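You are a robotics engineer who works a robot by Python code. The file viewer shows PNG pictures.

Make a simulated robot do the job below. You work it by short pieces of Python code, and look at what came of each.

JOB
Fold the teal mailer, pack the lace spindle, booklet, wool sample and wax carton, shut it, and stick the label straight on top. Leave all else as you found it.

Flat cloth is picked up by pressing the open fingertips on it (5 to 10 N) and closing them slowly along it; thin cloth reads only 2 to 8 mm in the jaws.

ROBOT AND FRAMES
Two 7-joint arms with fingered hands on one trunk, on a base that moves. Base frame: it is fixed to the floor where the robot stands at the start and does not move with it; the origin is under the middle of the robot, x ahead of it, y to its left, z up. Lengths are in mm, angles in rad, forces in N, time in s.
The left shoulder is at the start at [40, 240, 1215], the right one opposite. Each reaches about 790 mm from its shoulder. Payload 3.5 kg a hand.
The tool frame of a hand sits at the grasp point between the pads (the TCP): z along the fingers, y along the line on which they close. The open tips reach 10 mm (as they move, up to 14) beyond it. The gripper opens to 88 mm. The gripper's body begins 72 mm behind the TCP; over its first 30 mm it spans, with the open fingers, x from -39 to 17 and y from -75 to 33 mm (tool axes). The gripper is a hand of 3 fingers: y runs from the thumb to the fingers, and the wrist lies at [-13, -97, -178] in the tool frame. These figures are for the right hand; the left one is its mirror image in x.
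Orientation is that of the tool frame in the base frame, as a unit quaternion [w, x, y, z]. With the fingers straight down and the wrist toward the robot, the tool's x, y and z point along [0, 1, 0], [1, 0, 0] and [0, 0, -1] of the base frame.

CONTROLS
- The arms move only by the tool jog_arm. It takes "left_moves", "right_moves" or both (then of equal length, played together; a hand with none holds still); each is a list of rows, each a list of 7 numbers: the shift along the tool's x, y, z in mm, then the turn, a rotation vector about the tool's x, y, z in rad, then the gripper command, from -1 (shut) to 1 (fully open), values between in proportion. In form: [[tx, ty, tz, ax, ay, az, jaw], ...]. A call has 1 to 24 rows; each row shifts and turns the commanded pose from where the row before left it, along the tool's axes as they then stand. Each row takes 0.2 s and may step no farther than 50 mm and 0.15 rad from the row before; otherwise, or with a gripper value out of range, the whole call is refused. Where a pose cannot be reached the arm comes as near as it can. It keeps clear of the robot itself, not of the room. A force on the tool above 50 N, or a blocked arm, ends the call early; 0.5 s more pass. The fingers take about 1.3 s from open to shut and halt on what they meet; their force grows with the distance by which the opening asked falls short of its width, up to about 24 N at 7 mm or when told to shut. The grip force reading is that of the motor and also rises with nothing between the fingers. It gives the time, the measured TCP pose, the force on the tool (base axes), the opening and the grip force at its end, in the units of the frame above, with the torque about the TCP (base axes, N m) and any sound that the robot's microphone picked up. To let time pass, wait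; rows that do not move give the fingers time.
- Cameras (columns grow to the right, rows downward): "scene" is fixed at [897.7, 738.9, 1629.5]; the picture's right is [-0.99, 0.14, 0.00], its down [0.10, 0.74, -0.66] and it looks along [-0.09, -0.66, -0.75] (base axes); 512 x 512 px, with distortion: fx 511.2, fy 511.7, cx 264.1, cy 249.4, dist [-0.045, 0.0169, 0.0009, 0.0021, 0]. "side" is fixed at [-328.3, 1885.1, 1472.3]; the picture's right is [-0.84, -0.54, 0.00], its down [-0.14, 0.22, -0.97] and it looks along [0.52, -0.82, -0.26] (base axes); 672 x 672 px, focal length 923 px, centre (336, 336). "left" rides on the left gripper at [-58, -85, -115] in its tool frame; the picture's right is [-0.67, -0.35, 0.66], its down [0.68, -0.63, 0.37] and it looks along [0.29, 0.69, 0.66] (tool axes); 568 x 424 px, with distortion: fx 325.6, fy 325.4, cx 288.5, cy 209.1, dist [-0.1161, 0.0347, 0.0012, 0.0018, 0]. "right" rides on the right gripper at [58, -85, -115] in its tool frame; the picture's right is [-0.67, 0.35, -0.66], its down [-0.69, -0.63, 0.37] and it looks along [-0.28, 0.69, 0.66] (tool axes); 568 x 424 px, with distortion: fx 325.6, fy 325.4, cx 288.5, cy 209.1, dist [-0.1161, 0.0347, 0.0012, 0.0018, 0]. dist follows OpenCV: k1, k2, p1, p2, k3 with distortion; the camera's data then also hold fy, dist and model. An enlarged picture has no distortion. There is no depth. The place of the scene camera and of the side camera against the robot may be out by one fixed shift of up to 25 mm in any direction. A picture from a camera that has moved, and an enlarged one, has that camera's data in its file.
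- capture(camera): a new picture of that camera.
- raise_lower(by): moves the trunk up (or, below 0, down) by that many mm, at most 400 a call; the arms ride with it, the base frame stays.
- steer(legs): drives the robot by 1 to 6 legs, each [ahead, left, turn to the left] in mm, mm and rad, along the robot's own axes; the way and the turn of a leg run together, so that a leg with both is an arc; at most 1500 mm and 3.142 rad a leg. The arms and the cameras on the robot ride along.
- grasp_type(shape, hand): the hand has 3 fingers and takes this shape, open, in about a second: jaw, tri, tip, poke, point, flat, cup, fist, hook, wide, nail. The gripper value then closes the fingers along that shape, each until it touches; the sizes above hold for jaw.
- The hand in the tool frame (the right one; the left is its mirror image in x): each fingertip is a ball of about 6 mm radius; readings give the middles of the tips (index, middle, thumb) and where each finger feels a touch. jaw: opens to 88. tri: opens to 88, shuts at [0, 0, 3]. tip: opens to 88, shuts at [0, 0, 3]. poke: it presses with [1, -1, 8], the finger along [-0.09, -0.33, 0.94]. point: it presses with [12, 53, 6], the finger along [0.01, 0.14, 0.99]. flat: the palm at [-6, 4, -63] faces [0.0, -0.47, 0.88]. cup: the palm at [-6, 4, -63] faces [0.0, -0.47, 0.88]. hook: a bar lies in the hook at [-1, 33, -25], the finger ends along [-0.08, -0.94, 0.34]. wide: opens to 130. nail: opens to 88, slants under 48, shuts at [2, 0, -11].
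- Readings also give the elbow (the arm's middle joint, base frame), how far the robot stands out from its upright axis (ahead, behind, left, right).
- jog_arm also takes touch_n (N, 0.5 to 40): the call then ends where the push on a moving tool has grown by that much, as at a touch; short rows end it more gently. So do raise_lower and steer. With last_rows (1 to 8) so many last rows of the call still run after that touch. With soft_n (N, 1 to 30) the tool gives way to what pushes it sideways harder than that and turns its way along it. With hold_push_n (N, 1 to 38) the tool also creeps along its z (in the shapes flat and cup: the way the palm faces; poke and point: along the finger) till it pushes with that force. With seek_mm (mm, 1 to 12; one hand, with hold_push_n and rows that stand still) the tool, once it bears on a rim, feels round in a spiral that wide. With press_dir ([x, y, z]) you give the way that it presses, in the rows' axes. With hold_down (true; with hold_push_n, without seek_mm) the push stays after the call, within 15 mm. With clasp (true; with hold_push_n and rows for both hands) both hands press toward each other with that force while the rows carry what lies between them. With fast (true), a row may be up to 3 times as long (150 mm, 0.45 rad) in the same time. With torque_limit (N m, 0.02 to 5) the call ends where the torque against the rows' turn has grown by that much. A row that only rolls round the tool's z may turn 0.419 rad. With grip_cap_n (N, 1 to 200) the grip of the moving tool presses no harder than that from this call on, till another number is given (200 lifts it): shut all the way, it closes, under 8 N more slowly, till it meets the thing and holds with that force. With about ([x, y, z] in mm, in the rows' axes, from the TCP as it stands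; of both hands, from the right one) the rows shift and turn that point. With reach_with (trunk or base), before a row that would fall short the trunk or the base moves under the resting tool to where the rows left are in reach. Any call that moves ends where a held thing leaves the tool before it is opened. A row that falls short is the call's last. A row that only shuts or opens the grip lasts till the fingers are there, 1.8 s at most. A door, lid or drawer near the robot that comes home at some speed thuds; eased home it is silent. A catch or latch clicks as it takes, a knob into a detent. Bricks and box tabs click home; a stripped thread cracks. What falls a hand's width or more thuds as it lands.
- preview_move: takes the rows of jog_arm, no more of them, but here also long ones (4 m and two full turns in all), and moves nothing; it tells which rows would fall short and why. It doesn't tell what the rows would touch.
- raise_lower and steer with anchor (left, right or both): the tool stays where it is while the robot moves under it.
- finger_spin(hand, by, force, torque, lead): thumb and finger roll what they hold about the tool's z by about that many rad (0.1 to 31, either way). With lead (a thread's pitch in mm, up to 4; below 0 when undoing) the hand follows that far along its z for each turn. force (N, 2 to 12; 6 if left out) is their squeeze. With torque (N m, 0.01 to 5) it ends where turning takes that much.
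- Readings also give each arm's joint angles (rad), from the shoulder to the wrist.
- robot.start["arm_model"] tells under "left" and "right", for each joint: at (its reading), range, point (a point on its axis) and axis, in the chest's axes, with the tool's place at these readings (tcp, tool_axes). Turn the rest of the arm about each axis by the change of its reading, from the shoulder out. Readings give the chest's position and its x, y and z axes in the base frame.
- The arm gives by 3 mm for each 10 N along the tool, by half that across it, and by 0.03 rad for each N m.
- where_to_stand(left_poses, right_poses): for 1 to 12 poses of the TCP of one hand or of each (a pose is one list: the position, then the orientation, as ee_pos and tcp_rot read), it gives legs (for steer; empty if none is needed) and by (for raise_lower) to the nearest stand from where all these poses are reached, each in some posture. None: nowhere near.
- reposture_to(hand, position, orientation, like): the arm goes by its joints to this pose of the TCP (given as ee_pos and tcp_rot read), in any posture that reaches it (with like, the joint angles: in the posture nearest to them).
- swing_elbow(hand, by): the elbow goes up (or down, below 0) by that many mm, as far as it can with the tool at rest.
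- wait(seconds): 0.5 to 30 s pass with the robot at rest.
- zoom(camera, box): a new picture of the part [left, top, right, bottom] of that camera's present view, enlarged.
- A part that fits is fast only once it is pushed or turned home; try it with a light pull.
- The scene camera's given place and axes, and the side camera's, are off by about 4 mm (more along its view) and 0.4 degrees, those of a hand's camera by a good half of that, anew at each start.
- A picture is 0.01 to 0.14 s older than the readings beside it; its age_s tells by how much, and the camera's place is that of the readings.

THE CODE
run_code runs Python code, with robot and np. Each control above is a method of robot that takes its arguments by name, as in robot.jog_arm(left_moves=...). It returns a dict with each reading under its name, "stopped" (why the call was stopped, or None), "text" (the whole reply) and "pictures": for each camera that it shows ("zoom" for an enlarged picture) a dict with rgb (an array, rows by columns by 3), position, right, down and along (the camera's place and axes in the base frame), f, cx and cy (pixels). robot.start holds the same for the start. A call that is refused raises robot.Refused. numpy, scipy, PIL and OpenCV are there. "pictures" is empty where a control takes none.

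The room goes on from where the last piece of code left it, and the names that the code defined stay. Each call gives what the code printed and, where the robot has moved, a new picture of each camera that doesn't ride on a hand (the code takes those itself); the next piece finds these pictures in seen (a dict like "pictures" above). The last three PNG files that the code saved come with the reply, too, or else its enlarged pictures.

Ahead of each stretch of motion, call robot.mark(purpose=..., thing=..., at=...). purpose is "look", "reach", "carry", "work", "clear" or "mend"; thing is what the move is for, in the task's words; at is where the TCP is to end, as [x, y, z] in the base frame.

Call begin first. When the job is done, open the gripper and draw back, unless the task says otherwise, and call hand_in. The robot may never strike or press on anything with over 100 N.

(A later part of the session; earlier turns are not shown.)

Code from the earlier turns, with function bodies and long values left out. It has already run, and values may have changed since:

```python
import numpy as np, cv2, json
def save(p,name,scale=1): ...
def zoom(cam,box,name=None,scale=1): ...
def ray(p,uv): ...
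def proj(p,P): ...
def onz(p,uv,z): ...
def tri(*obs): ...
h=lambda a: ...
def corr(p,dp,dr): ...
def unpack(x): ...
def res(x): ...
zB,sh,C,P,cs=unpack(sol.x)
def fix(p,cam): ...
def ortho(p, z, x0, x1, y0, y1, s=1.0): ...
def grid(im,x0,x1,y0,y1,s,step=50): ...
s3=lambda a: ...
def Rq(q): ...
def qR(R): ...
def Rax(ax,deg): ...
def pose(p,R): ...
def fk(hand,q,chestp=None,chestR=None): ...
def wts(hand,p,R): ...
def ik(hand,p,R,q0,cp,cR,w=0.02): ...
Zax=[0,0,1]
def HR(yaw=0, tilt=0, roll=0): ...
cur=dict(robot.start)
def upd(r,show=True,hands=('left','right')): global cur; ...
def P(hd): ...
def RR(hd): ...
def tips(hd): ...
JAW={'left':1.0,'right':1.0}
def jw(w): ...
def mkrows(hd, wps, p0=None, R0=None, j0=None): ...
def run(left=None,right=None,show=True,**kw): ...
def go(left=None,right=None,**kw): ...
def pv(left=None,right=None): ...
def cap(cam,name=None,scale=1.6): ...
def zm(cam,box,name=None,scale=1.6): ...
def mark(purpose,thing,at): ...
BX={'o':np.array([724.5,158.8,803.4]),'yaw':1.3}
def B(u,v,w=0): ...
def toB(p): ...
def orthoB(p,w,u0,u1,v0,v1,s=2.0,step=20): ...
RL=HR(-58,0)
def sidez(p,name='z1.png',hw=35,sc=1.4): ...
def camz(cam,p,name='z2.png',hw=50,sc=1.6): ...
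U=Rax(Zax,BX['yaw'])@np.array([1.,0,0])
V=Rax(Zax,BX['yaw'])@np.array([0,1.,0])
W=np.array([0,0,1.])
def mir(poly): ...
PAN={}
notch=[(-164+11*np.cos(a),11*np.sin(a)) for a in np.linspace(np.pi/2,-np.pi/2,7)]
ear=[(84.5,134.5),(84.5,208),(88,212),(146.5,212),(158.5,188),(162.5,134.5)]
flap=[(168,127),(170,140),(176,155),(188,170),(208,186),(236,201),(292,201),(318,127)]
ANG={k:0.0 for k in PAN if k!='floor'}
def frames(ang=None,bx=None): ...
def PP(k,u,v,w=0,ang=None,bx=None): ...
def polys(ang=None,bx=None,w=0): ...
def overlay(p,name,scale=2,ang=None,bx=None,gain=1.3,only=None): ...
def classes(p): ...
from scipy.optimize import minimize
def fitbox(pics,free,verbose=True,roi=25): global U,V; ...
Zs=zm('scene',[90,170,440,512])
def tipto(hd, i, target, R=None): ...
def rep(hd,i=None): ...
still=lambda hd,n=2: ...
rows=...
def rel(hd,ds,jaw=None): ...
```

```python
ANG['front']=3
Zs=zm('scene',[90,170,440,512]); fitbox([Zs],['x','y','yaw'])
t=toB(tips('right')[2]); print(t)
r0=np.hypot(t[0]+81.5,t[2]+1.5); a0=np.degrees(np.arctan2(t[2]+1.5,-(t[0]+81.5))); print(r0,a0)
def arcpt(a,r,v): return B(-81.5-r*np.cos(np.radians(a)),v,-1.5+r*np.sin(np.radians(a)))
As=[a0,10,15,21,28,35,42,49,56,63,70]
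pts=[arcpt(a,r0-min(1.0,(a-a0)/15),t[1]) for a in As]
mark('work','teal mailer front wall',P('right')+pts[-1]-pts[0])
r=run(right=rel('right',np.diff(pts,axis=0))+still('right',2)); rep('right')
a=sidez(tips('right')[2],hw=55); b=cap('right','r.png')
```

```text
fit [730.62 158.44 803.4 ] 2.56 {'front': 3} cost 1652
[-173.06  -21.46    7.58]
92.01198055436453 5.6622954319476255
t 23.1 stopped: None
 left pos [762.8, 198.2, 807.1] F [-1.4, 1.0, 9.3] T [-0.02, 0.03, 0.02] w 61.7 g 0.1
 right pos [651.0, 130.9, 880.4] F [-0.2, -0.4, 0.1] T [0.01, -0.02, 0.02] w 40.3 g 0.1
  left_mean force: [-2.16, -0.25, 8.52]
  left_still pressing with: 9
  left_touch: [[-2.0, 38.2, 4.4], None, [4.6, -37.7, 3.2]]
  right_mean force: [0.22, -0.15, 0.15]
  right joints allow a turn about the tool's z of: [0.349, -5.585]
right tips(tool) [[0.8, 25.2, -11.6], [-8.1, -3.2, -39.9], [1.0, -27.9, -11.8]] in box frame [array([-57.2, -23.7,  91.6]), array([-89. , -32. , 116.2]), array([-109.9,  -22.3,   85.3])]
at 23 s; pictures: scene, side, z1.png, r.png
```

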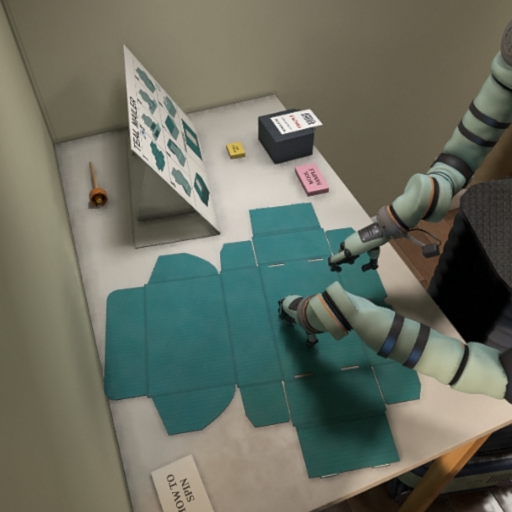

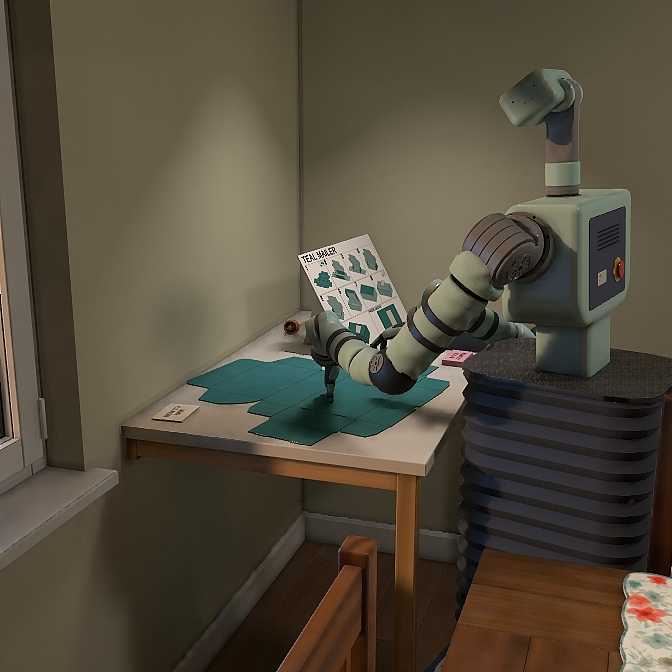

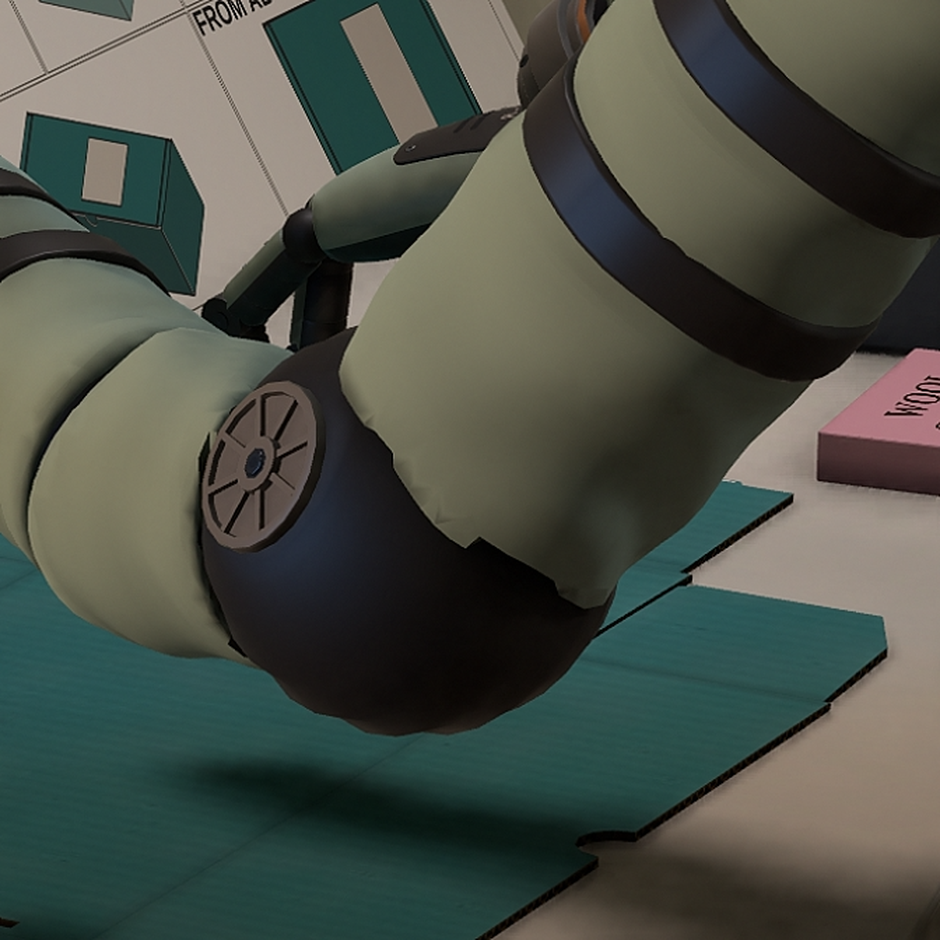

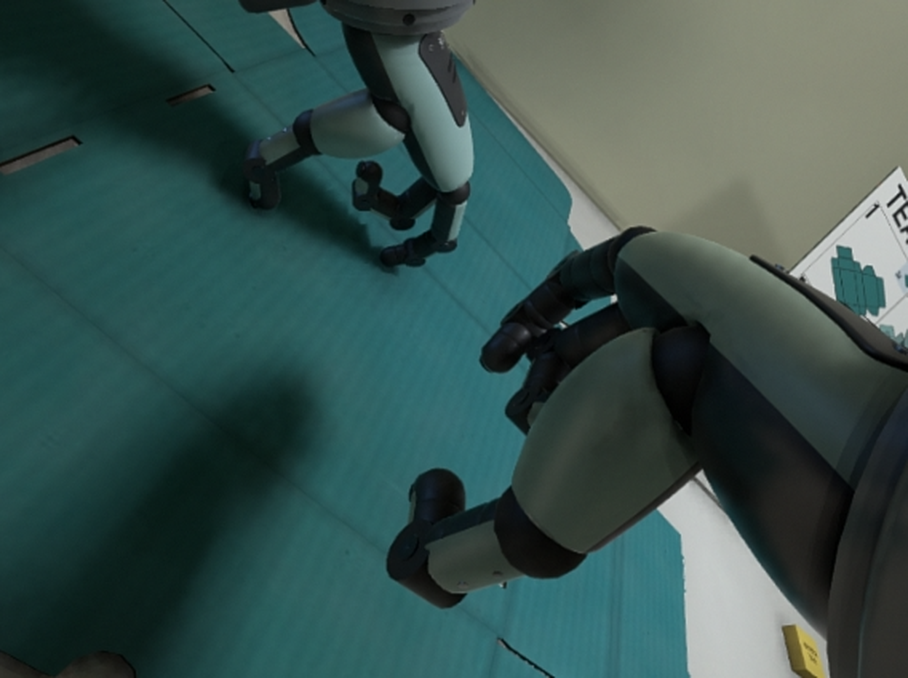

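```python
ANG['front']=0
Zs=zm('scene',[90,170,440,512]); fitbox([Zs],['x','y','yaw'])
mark('mend','teal mailer front wall',tipto('right',2,B(-174,-24,9)))
pl0=P('left')
L=mkrows('left',[(pl0+W*9,None,jw(70),-2),(pl0+W*9,None,1.0,-2),(pl0+W*5,None,1.0,-2)])
R_=mkrows('right',[(tipto('right',2,B(-160,-24,45)),None,None,-3),(tipto('right',2,B(-174,-24,10)),None,None,-3)])
r=run(L,R_)
r=run(left=still('left',4),hold_push_n=17,hold_down=True); rep('left')
r=go(right=[(P('right')-[0,0,10],None,None,1.5)],touch_n=2.0); rep('right')
b=camz('right',tips('right')[2])
```

```text
fit [730.62 158.44 803.4 ] 2.56 {} cost 1651
t 24.7 stopped: None
 left pos [763.8, 200.1, 809.6] F [-0.1, 0.6, 1.9] T [0.03, 0.01, 0.01] w 86.3 g 0.0
 right pos [586.5, 125.9, 804.3] F [-0.4, -0.1, 0.5] T [0.06, 0.06, 0.04] w 40.3 g 0.1
  left_touch: [[0.3, 48.4, 7.3], None, [0.7, -50.3, 7.3]]
  left joints allow a turn about the tool's z of: [1.047, -1.222]
  right joints allow a turn about the tool's z of: [0.524, -6.283]
t 26.0 stopped: None
 left pos [763.7, 199.2, 808.7] F [-0.7, 2.2, 17.5] T [-0.01, -0.01, 0.03] w 81.1 g 0.2
 right pos [586.3, 125.8, 804.5] F [-0.1, 1.2, 0.0] T [-0.01, -0.01, 0.0] w 40.3 g 0.1
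  left_mean force: [-0.22, 0.82, 13.7]
  left_still pressing with: 17
  left_touch: [[-2.2, 53.0, 5.1], None, [-0.3, -51.7, 5.4]]
  right_mean force: [0.22, 0.06, 0.13]
  left joints allow a turn about the tool's z of: [1.047, -1.222]
left tips(tool) [[0.3, 51.3, 1.1], [7.1, -2.9, -38.4], [0.4, -51.5, 0.1]] in box frame [array([60.3, -5.3,  4.5]), array([39.4, 45.4, 43.7]), array([10. , 84.3,  4.9])]
t 27.9 stopped: stopped in row 6 (right hand): the force on the tool changed by as much as was asked; the commanded pose now lies on the row's line, as far along as the tool got
 left pos [764.5, 197.5, 808.0] F [2.8, -0.2, 17.0] T [-0.18, -0.06, 0.03] w 75.1 g 0.0
 right pos [586.8, 125.6, 797.1] F [0.4, 0.2, -0.1] T [-0.02, 0.05, 0.0] w 40.3 g 0.2
  left_still pressing with: 17
  left_touch: [[-3.3, 52.2, 5.0], None, [0.3, -53.7, 5.2]]
  right_touch: [None, None, [-0.8, -28.7, -4.7]]
  right joints allow a turn about the tool's z of: [0.524, -6.283]
  stopped in row 6 (right hand): the force on the tool changed by as much as was asked; the commanded pose now lies on the row's line, as far along as the tool got
right tips(tool) [[0.8, 25.2, -11.6], [-8.1, -3.2, -39.9], [1.0, -27.9, -11.8]] in box frame [array([-121.6,  -26.1,    8.3]), array([-153.4,  -34.3,   32.9]), array([-174.3,  -24.7,    2. ])]
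at 28 s; pictures: scene, side, z2.png
```

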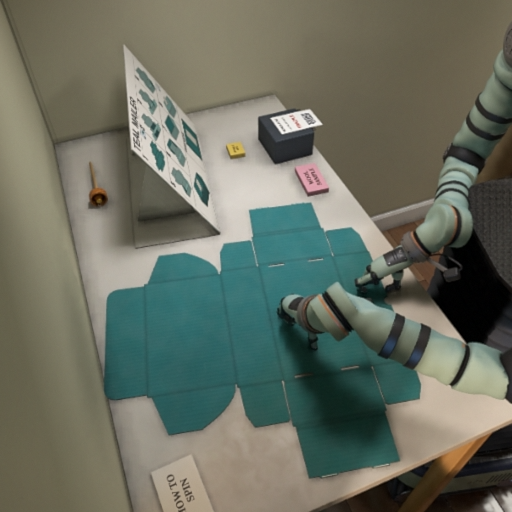

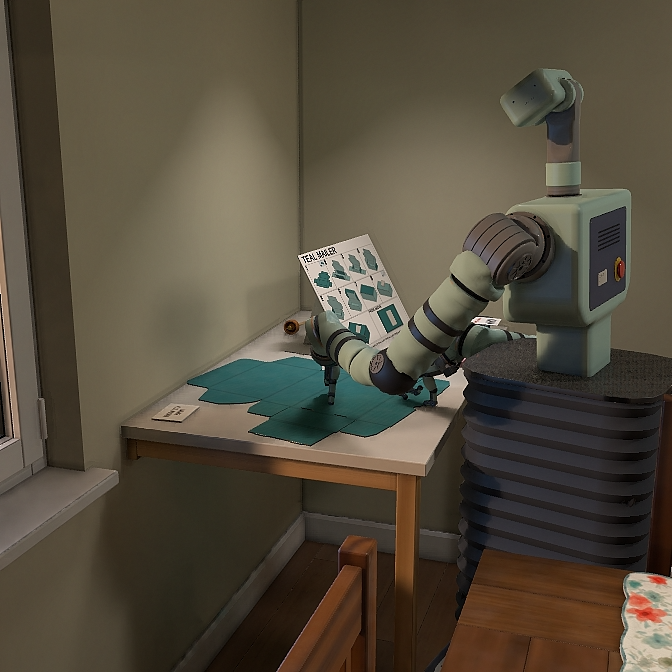

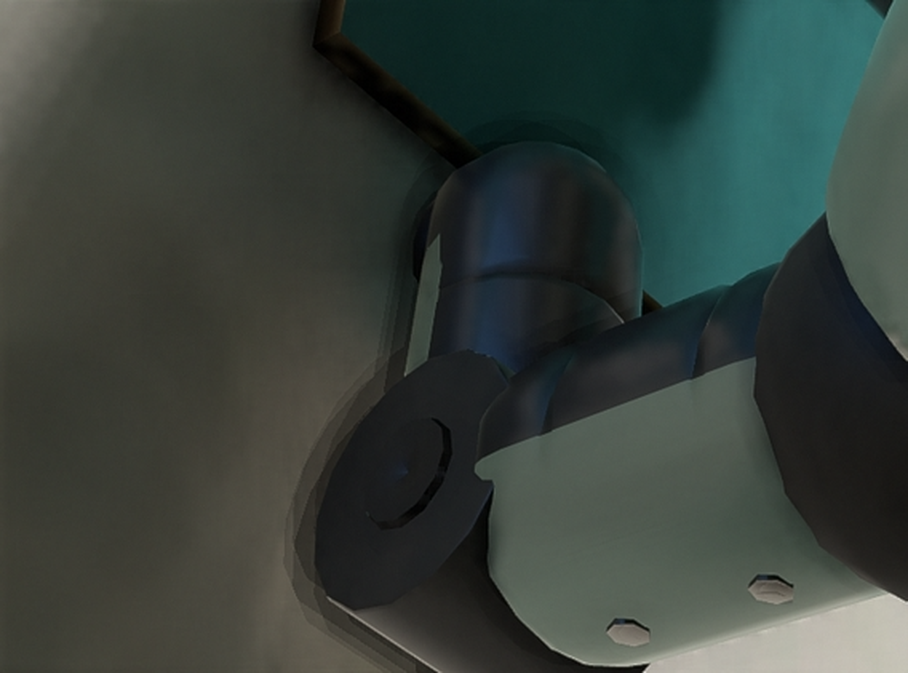

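```python
pd=[float(v) for v in RR('right').T@U]
mark('work','teal mailer front wall',P('right')+U*8+W*12)
rows=rel('right',[U*2.5,U*2])+still('right',4)+rel('right',[W*2+U*0.2,W*3+U*0.3,W*3+U*0.4,W*4+U*0.6])+still('right',2)
r=run(right=rows,hold_push_n=6,press_dir=pd); rep('right')
a=sidez(tips('right')[2],hw=25); b=camz('right',tips('right')[2])
```

```text
t 31.6 stopped: None
 left pos [763.5, 197.3, 809.5] F [3.1, 0.4, 16.9] T [-0.13, -0.09, -0.01] w 79.7 g 0.0
 right pos [587.6, 126.2, 810.4] F [-9.6, -2.8, -2.2] T [0.02, -0.04, 0.1] w 41.1 g 0.1
  left_mean force: [2.18, 0.89, 17.66]
  left_still pressing with: 17
  left_touch: [[-1.7, 51.0, 6.4], None, [-0.4, -49.9, 6.2]]
  right_mean force: [-8.04, -3.32, -0.88]
  right_touch: [None, None, [0.7, -20.8, -5.5]]
  right joints allow a turn about the tool's z of: [0.524, -6.283]
right tips(tool) [[0.8, 25.2, -11.6], [-8.1, -3.2, -39.9], [3.2, -26.4, -11.5]] in box frame [array([-120.7,  -25.5,   21.6]), array([-152.6,  -33.9,   46.2]), array([-171.9,  -22.1,   15.2])]
at 33 s; pictures: scene, side, z1.png, z2.png
```

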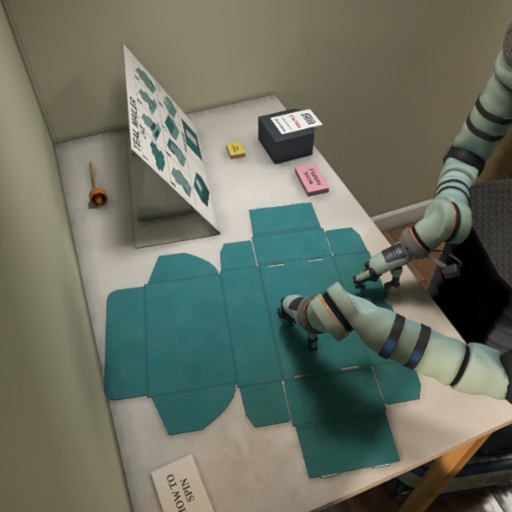

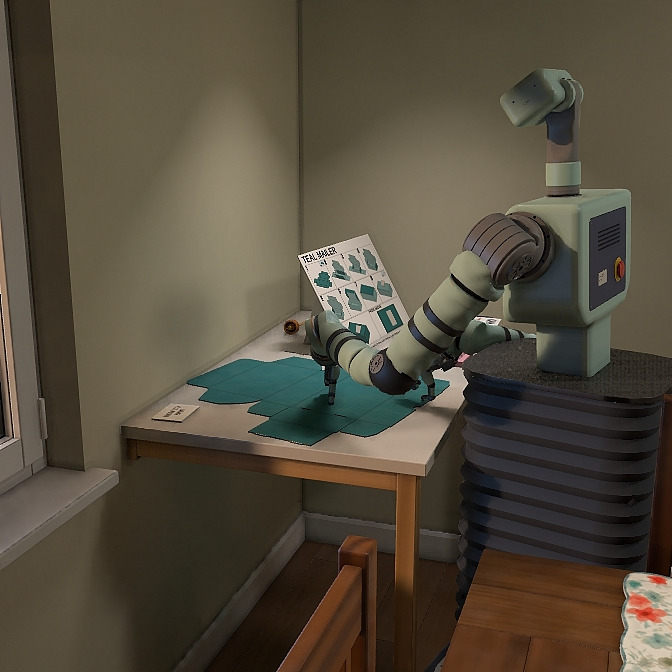

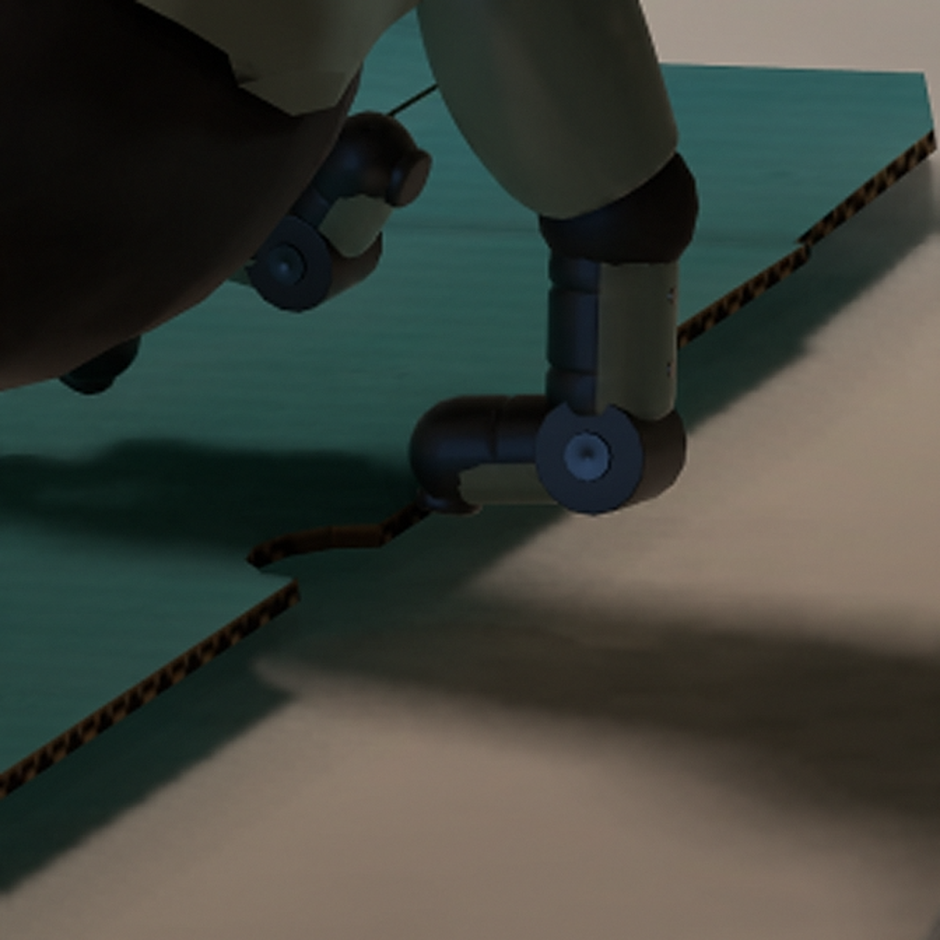

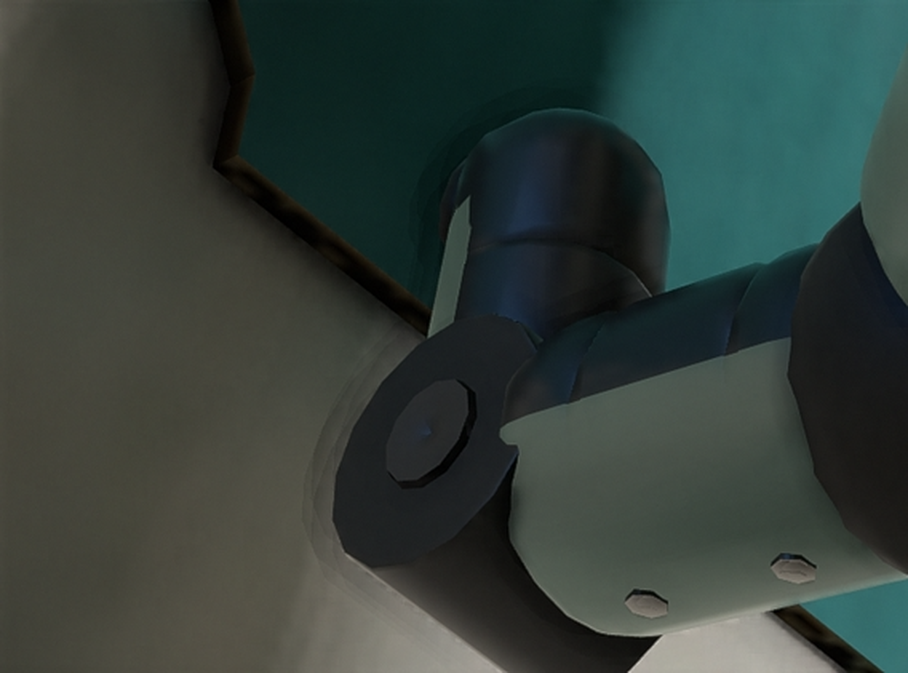

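```python
a=sidez(tips('right')[2],hw=25)
Zs=zm('scene',[90,170,440,512]); fitbox([Zs],['x','y','yaw'])
z=zm('scene',[85,360,145,420],'z2.png',1.5)
print(robot.capture(camera='right')['text'])
```

```text
fit [730.62 158.44 803.4 ] 2.56 {} cost 1576
taken
at 38 s; pictures: z1.png, z2.png
```

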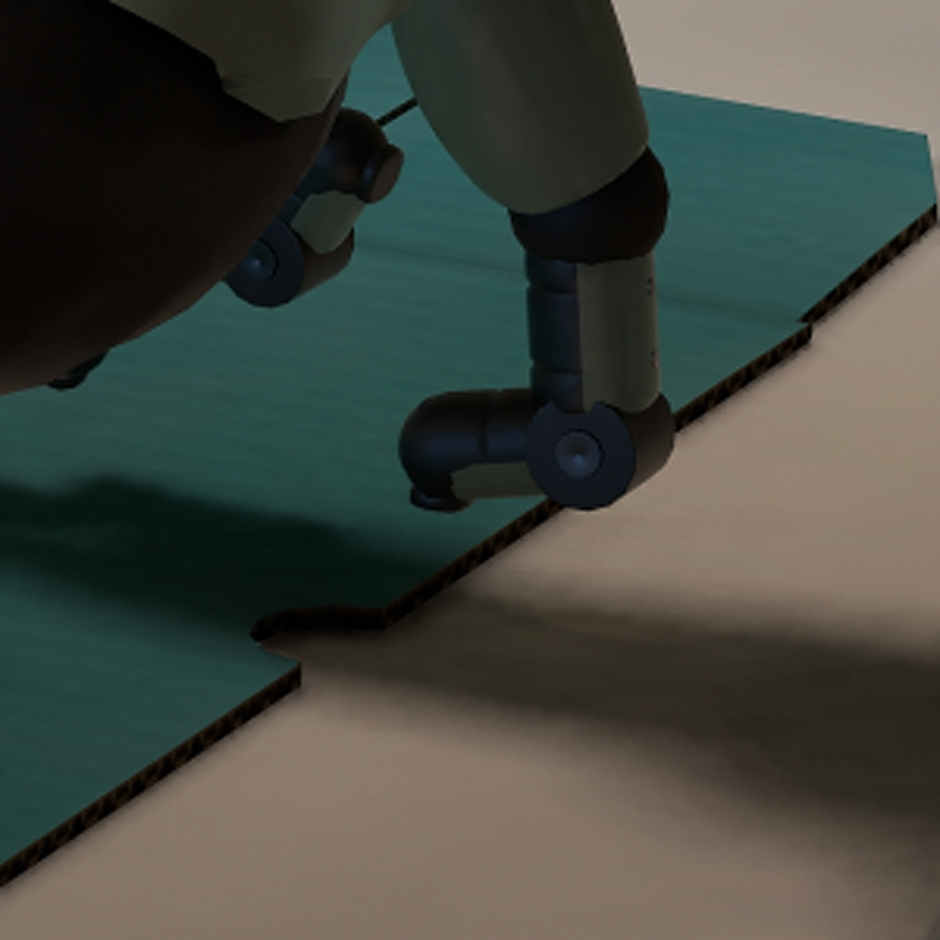

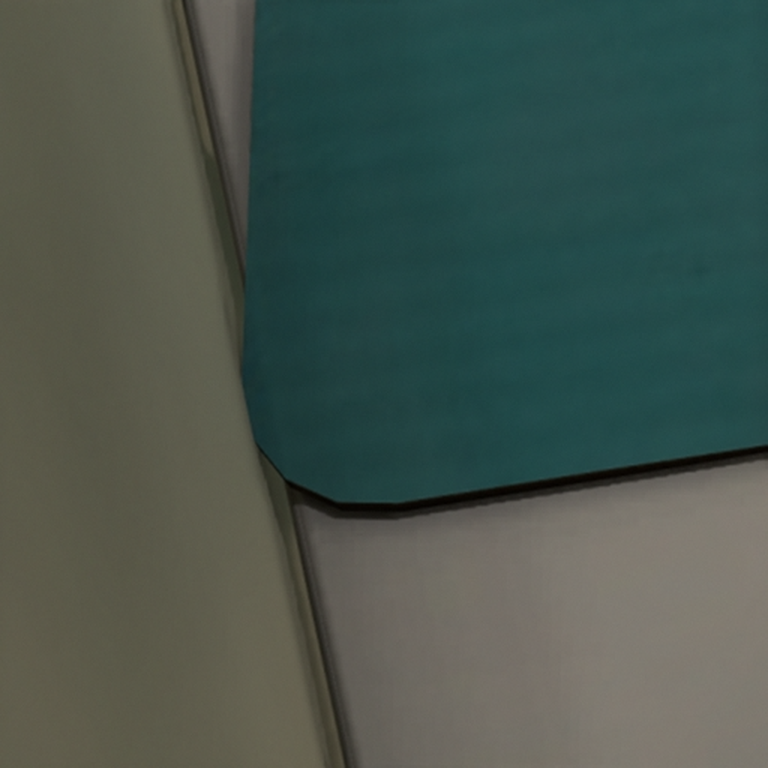

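```python
TH=np.array([0.8,-50.4,1.0]); IX=np.array([1.6,49,2.0])
def viatip(target,R,tip): return np.array(target)-R@tip
R5=HR(BX['yaw'],5)
mark('mend','teal mailer front wall',viatip(B(-174,-45,7),R5,TH))
r=go(right=[(viatip(B(-176,-45,18),R5,TH),R5,1.0,-4),(viatip(B(-174,-45,8),R5,TH),R5,1.0,-2)])
r=go(right=[(P('right')-[0,0,10],None,None,1.5)],touch_n=2.0); rep('right')
# preview of the fold path
def fold_wps(As,rs,tl,v):
    return [(viatip(arcpt(a,r_,v),HR(BX['yaw'],t_),TH),HR(BX['yaw'],t_),None,-1) for a,r_,t_ in zip(As,rs,tl)]
pv(right=fold_wps([3,6,10,16,23,31,40,48,56,64,72,80,90,100,108,114],[88]*9+[86,83,79,75,73,73,73],[5,9,13,17,20,20,20,19,18,17,16,15,14,13,12,11],-45))
a=sidez(tips('right')[2],hw=25); b=camz('right',tips('right')[2])
```

```text
t 40.0 stopped: None
 left pos [764.0, 197.6, 810.0] F [1.5, 0.4, 18.5] T [-0.09, -0.05, 0.03] w 73.5 g 0.0
 right pos [614.8, 107.1, 816.5] F [-0.7, -0.6, -0.1] T [-0.01, 0.01, -0.01] w 78.2 g 0.1
  left_still pressing with: 17
  left_touch: [[-2.7, 49.3, 7.1], None, [-3.2, -54.2, 6.1]]
  right joints allow a turn about the tool's z of: [0.524, -5.76]
t 41.8 stopped: stopped in row 6 (right hand): the force on the tool changed by as much as was asked; the commanded pose now lies on the row's line, as far along as the tool got
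 left pos [764.0, 197.4, 809.9] F [2.4, -0.7, 16.4] T [-0.13, -0.01, -0.06] w 71.6 g 0.1
 right pos [612.7, 107.8, 812.2] F [-1.1, -0.5, -0.1] T [-0.03, 0.0, 0.02] w 78.5 g 0.0
  left_still pressing with: 17
  left_touch: [[-3.6, 50.1, 7.4], None, [-2.6, -53.1, 6.1]]
  right_touch: [None, None, [0.4, -48.2, 5.0]]
  right joints allow a turn about the tool's z of: [0.524, -5.76]
  stopped in row 6 (right hand): the force on the tool changed by as much as was asked; the commanded pose now lies on the row's line, as far along as the tool got
right tips(tool) [[1.0, 49.4, 2.2], [-8.1, -3.2, -39.9], [0.6, -51.7, 1.1]] in box frame [array([-70.6, -44.6,  10.7]), array([-126.6,  -53.4,   48.3]), array([-171.5,  -44.4,    3.5])]
16 rows: every row is in reach
right fingertips at the last pose, as now bent (base frame): [[779.0, 115.0, 887.0], [720.0, 104.0, 918.0], [681.0, 110.0, 869.0]]
at 43 s; pictures: scene, side, z1.png, z2.png
```

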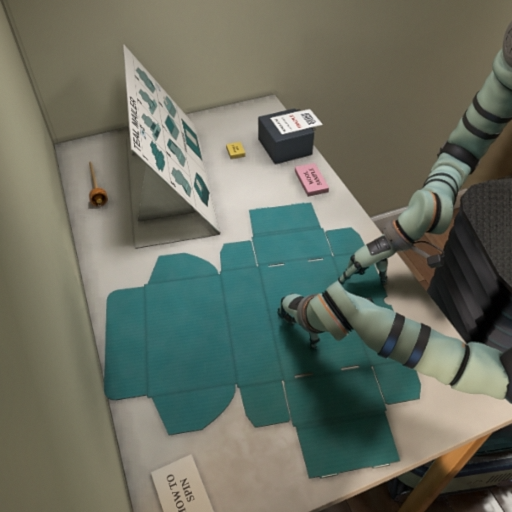

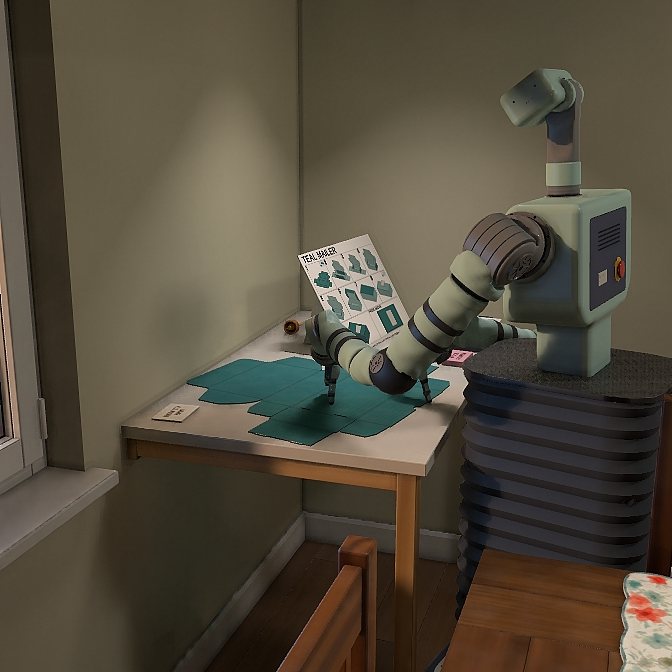

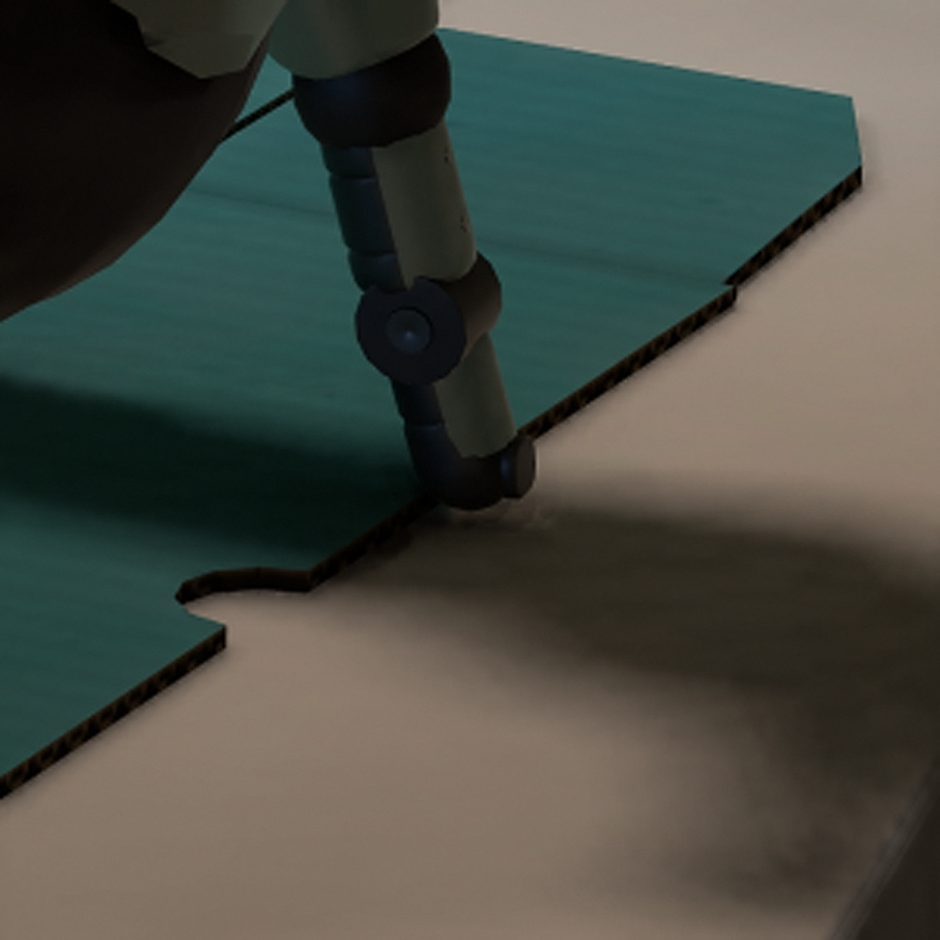

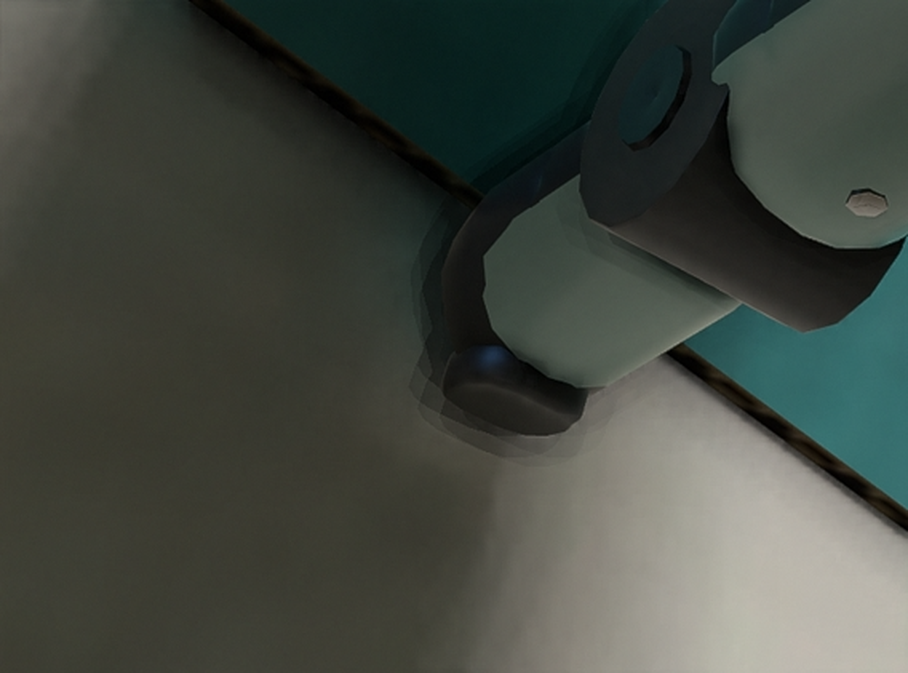

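```python
mark('work','teal mailer front wall',viatip(arcpt(47,88,-45),HR(BX['yaw'],20),TH))
r=run(right=rel('right',[-U*1.2-W*1.5]))
rep('right')
As=[3,5.5,9,14,21,29,38,47]; tl=[5,10,15,20,22,22,21,20]
wps=fold_wps(As,[88,88,88,87.5,87.5,87.5,87.5,87.5],tl,-45)
arc=mkrows('right',wps[1:],p0=wps[0][0],R0=wps[0][1])
pd=[float(v) for v in RR('right').T@(U-0.1*W)]
r=run(right=rel('right',[U*2,U*1])+still('right',2)+arc,hold_push_n=7,press_dir=pd); rep('right')
pr=cap('right','r.png')
```

```text
t 44.4 stopped: None
 left pos [764.8, 197.0, 810.3] F [3.3, -1.9, 18.6] T [-0.08, 0.01, -0.1] w 71.8 g 0.1
 right pos [611.6, 106.8, 811.2] F [-0.8, 1.0, 1.1] T [-0.02, 0.14, 0.02] w 82.1 g 0.1
  left_still pressing with: 17
  left_touch: [[-1.3, 50.3, 7.1], None, [-3.0, -53.0, 6.7]]
  right_touch: [None, None, [0.3, -46.4, 4.7]]
  right joints allow a turn about the tool's z of: [0.524, -5.76]
right tips(tool) [[1.0, 49.4, 2.2], [-8.1, -3.2, -39.9], [-0.3, -50.5, 1.1]] in box frame [array([-71.8, -45.6,   9.6]), array([-127.7,  -54.4,   47.3]), array([-171.5,  -46.2,    2.6])]
t 47.2 stopped: None
 left pos [765.1, 197.2, 810.3] F [1.6, -0.4, 18.0] T [-0.13, -0.06, -0.11] w 71.8 g 0.1
 right pos [651.8, 109.8, 884.0] F [0.7, 0.5, 0.4] T [0.02, -0.03, 0.01] w 82.9 g 0.0
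  left_still pressing with: 17
  left_touch: [[-2.5, 50.1, 7.4], None, [-1.6, -53.2, 6.2]]
  right joints allow a turn about the tool's z of: [0.524, -6.283]
right tips(tool) [[1.0, 49.4, 2.2], [-8.1, -3.2, -39.9], [1.3, -50.2, 1.1]] in box frame [array([-33.7, -44.4,  95.3]), array([-97.5, -53.1, 117. ]), array([-127.7,  -43.5,   62.5])]
at 48 s; pictures: scene, side, r.png
```

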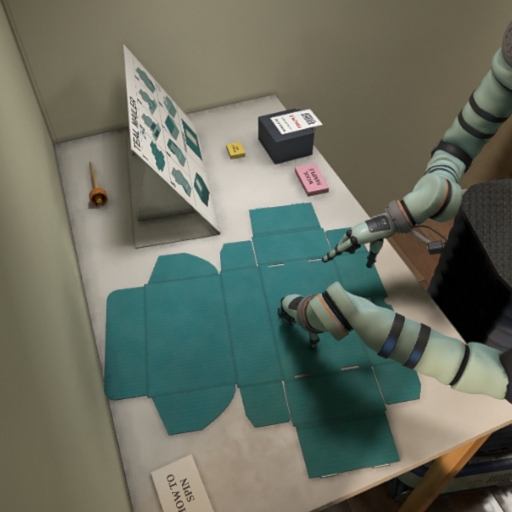

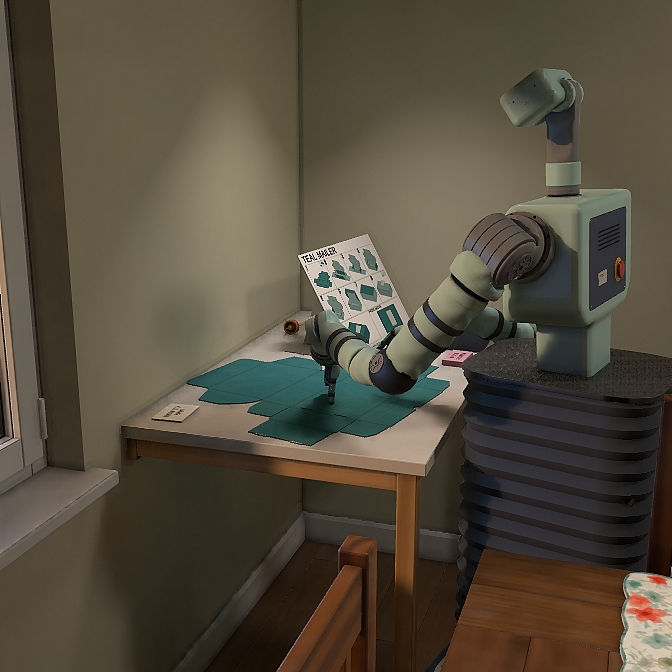

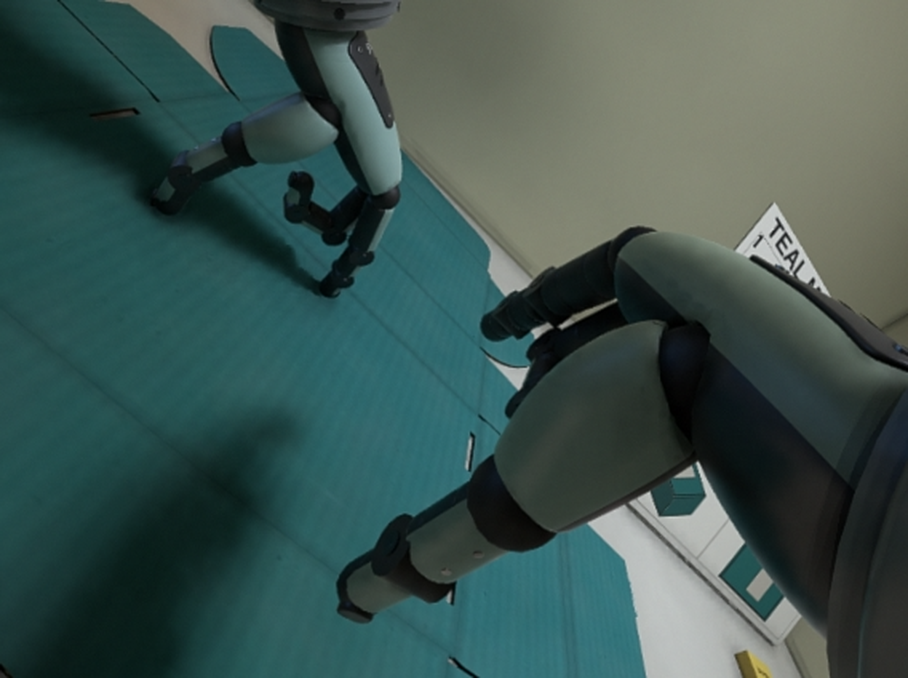

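```python
Zs=zm('scene',[90,170,440,512]); fitbox([Zs],['x','y','yaw'])
TN=np.array([np.cos(np.radians(14.7)),np.sin(np.radians(14.7)),0]); TT=np.array([-TN[1],TN[0],0])
nt=lambda p:np.array([np.dot(p[:2],TN[:2]),np.dot(p[:2],TT[:2])])
fromnt=lambda n,t,z=0:n*TN+t*TT+np.array([0,0,z])
print('table FL',nt(np.array([409.95,415.7])),'FR',nt(np.array([687.2,-640.8])),'left edge',nt(np.array([998,572.2])),'dining',nt(np.array([213,573.])))
print('blank',nt(BX['o']),'robot',cur['robot x, y, heading'],nt(np.array(cur['robot x, y, heading'])))
BOOK=np.array([[1041.4,430.8],[976.5,408],[945.6,502.3],[1008.8,526.8]]); WOOL=np.array([[687,-277],[633,-285],[618,-187],[672,-179.]])
print('book',[nt(p) for p in BOOK],'wool',[nt(p) for p in WOOL])
def leg_for(x,y,hd):
    x0,y0,h0=cur['robot x, y, heading']; th=hd-h0
    d=Rax(Zax,-np.degrees(h0+th/2))@np.array([x-x0,y-y0,0])
    if abs(th)>1e-3: d=d*(th/2)/np.sin(th/2)
    return [float(d[0]),float(d[1]),float(th)]
tgt=fromnt(75,95); th=np.radians(12.1)
leg=leg_for(tgt[0],tgt[1],th); print(tgt,leg)
x0,y0,h0=cur['robot x, y, heading']
def pd2(poly,Q):
    return -max(cv2.pointPolygonTest(poly.astype(np.float32),(float(q[0]),float(q[1])),True) for q in Q)
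for s in np.linspace(0,1,6):
    a=leg[2]*s; d=Rax(Zax,np.degrees(h0+a/2))@np.array([leg[0]*s,leg[1]*s,0])
    bx={'o':np.array([x0,y0,0])+d+Rax(Zax,np.degrees(a))@(BX['o']-[x0,y0,0]),'yaw':BX['yaw']+np.degrees(a)}
    Q=np.vstack([np.vstack([q+(np.roll(q,-1,0)-q)*f for f in (0,.25,.5,.75)]) for q in polys(None,bx).values()])
    print(round(s,1),nt(bx['o']),round(bx['yaw'],1),'book',round(pd2(BOOK,Q)),'wool',round(pd2(WOOL,Q)),'n max',round((Q@TN).max()))
a=zm('side',[540,330,672,600],'z1.png',1.3)
```

```text
fit [730.62 158.44 803.4 ] 2.56 {} cost 1689
table FL [502.02 298.07] FR [ 502.1  -794.21] left edge [1110.53  300.22] dining [351.43 500.19]
blank [746.91 -32.14] robot [250.4, 148.6, -0.006] [279.91  80.19]
book [array([1116.63,  152.44]), array([1048.07,  146.85]), array([1042.11,  245.91]), array([1109.46,  253.57])] wool [array([ 594.22, -442.26]), array([ 539.96, -436.3 ]), array([ 550.32, -337.7 ]), array([ 604.58, -343.67])]
[ 48.44 110.92   0.  ] [-205.16166501409924, -16.8292301767331, 0.21718483949131387]
0.0 [746.91 -32.14] 2.6 book 38 wool 25 n max 1161
0.2 [710.69  -5.24] 5.0 book 16 wool 38 n max 1124
0.4 [673.33  20.07] 7.5 book 50 wool 57 n max 1085
0.6 [634.86  43.73] 10.0 book 21 wool 74 n max 1043
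0.8 [595.34  65.71] 12.5 book 47 wool 92 n max 1001
1.0 [554.83  85.96] 15.0 book 89 wool 113 n max 957
at 51 s; pictures: z1.png
```

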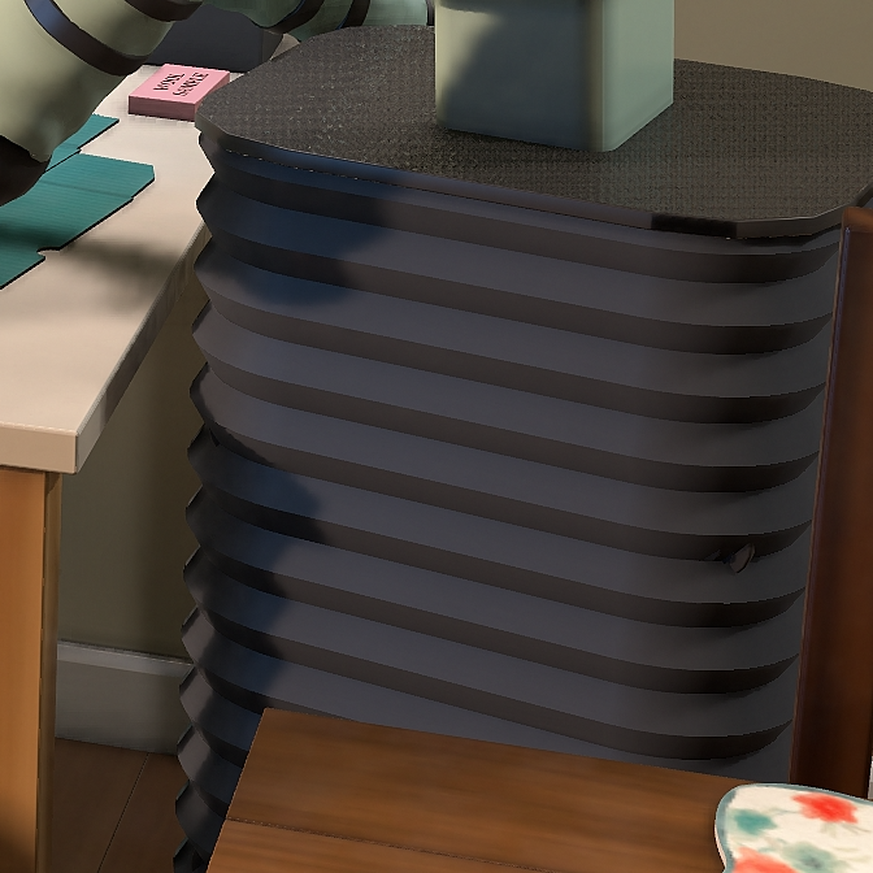

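```python
def outline(bx,ang=None): return np.vstack([np.vstack([q+(np.roll(q,-1,0)-q)*f for f in np.linspace(0,0.9,10)]) for q in polys(ang,bx).values()])
for (n_,t_,hd_) in [(85,30,12.1),(85,25,14)]:
    tgt=fromnt(n_,t_); leg=leg_for(tgt[0],tgt[1],np.radians(hd_)); print(tgt,leg)
    for s in np.linspace(0,1,9):
        a=leg[2]*s; d=Rax(Zax,np.degrees(h0+a/2))@np.array([leg[0]*s,leg[1]*s,0])
        bx={'o':np.array([x0,y0,0])+d+Rax(Zax,np.degrees(a))@(BX['o']-[x0,y0,0]),'yaw':BX['yaw']+np.degrees(a)}
        Q=outline(bx)
        print(round(s,2),nt(bx['o']),round(bx['yaw'],1),'book',round(pd2(BOOK,Q)),'wool',round(pd2(WOOL,Q)),'n max',round((Q@TN).max()))
```

```text
[74.61 50.59  0.  ] [-185.27228233506438, -79.65003256372961, 0.21718483949131387]
0.0 [746.91 -32.14] 2.6 book 37 wool 25 n max 1161
0.12 [724.89 -23.37] 4.1 book 26 wool 24 n max 1139
0.25 [702.63 -15.19] 5.7 book 27 wool 27 n max 1115
0.38 [680.15  -7.63] 7.2 book 50 wool 30 n max 1092
0.5 [657.46  -0.68] 8.8 book 65 wool 33 n max 1068
0.62 [634.58   5.65] 10.3 book 53 wool 36 n max 1043
0.75 [611.5   11.35] 11.9 book 52 wool 39 n max 1018
0.88 [588.26  16.41] 13.4 book 65 wool 42 n max 992
1.0 [564.85  20.83] 15.0 book 85 wool 47 n max 967
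[75.87 45.75  0.  ] [-186.00148986035654, -81.58265921534887, 0.25034609527920615]
0.0 [746.91 -32.14] 2.6 book 37 wool 25 n max 1161
0.12 [725.16 -21.68] 4.4 book 23 wool 26 n max 1139
0.25 [703.08 -11.91] 6.1 book 27 wool 30 n max 1116
0.38 [680.7   -2.83] 7.9 book 49 wool 34 n max 1092
0.5 [658.03   5.53] 9.7 book 52 wool 39 n max 1067
0.62 [635.08  13.18] 11.5 book 40 wool 42 n max 1042
0.75 [611.88  20.1 ] 13.3 book 42 wool 46 n max 1016
0.88 [588.43  26.28] 15.1 book 60 wool 51 n max 991
1.0 [564.76  31.71] 16.9 book 86 wool 56 n max 970
at 51 s; pictures: none, as the robot has not moved
```

```python
mark('carry','teal mailer: slide it to overhang the table edge',[575,205,809])
r=run(left=still('left',2),hold_push_n=12,hold_down=True)
tgt=fromnt(85,30); leg=leg_for(tgt[0],tgt[1],np.radians(12.1))
r=upd(robot.steer(legs=[[v*0.33 for v in leg]])); print(cur['robot x, y, heading']); 
oL=P('left').copy()
BX['o']=BX['o']+np.r_[(P('left')-[765,197.2,0])[:2],0]; BX['yaw']+=4
Zs=zm('scene',[90,150,450,512]); fitbox([Zs],['x','y','yaw']); fitbox([Zs],['x','y','yaw']); rep('left'); print(nt(BX['o']))
overlay(Zs,'z1.png')
```

```text
t 51.6 stopped: None
 left pos [765.2, 197.1, 810.5] F [1.9, -1.3, 12.0] T [-0.14, -0.08, -0.07] w 71.7 g 0.1
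 right pos [652.0, 109.6, 883.5] F [0.2, -0.7, 0.1] T [-0.01, -0.02, 0.01] w 82.9 g 0.0
  left_mean force: [1.62, -0.97, 15.78]
  left_still pressing with: 12
  left_touch: [[-3.5, 49.8, 7.0], None, [-2.4, -52.8, 6.1]]
  right_mean force: [-0.17, -0.1, 0.25]
  left joints allow a turn about the tool's z of: [1.047, -1.222]
t 53.4 stopped: None
 left pos [697.1, 206.4, 811.6] F [-5.0, -0.1, 14.6] T [-0.52, -0.22, -0.15] w 75.4 g 0.1
 right pos [590.0, 110.2, 883.8] F [-0.1, 0.6, 0.0] T [-0.02, 0.03, 0.02] w 82.9 g 0.0
  left_touch: [[-5.1, 41.3, 10.4], None, None]
[187.9, 121.0, 0.077]
fit [730.99 157.82 803.4 ] 2.65 {} cost 709
fit [730.46 158.18 803.4 ] 2.59 {} cost 751
left tips(tool) [[-1.7, 36.8, 4.2], [7.1, -2.9, -38.4], [-0.3, -49.8, 0.6]] in box frame [array([-12.4,  17.9,   4.9]), array([-27.2,  56.8,  46.5]), array([-58.6,  91.2,   6.4])]
[746.69 -32.36]
at 54 s; pictures: scene, side, z1.png
```

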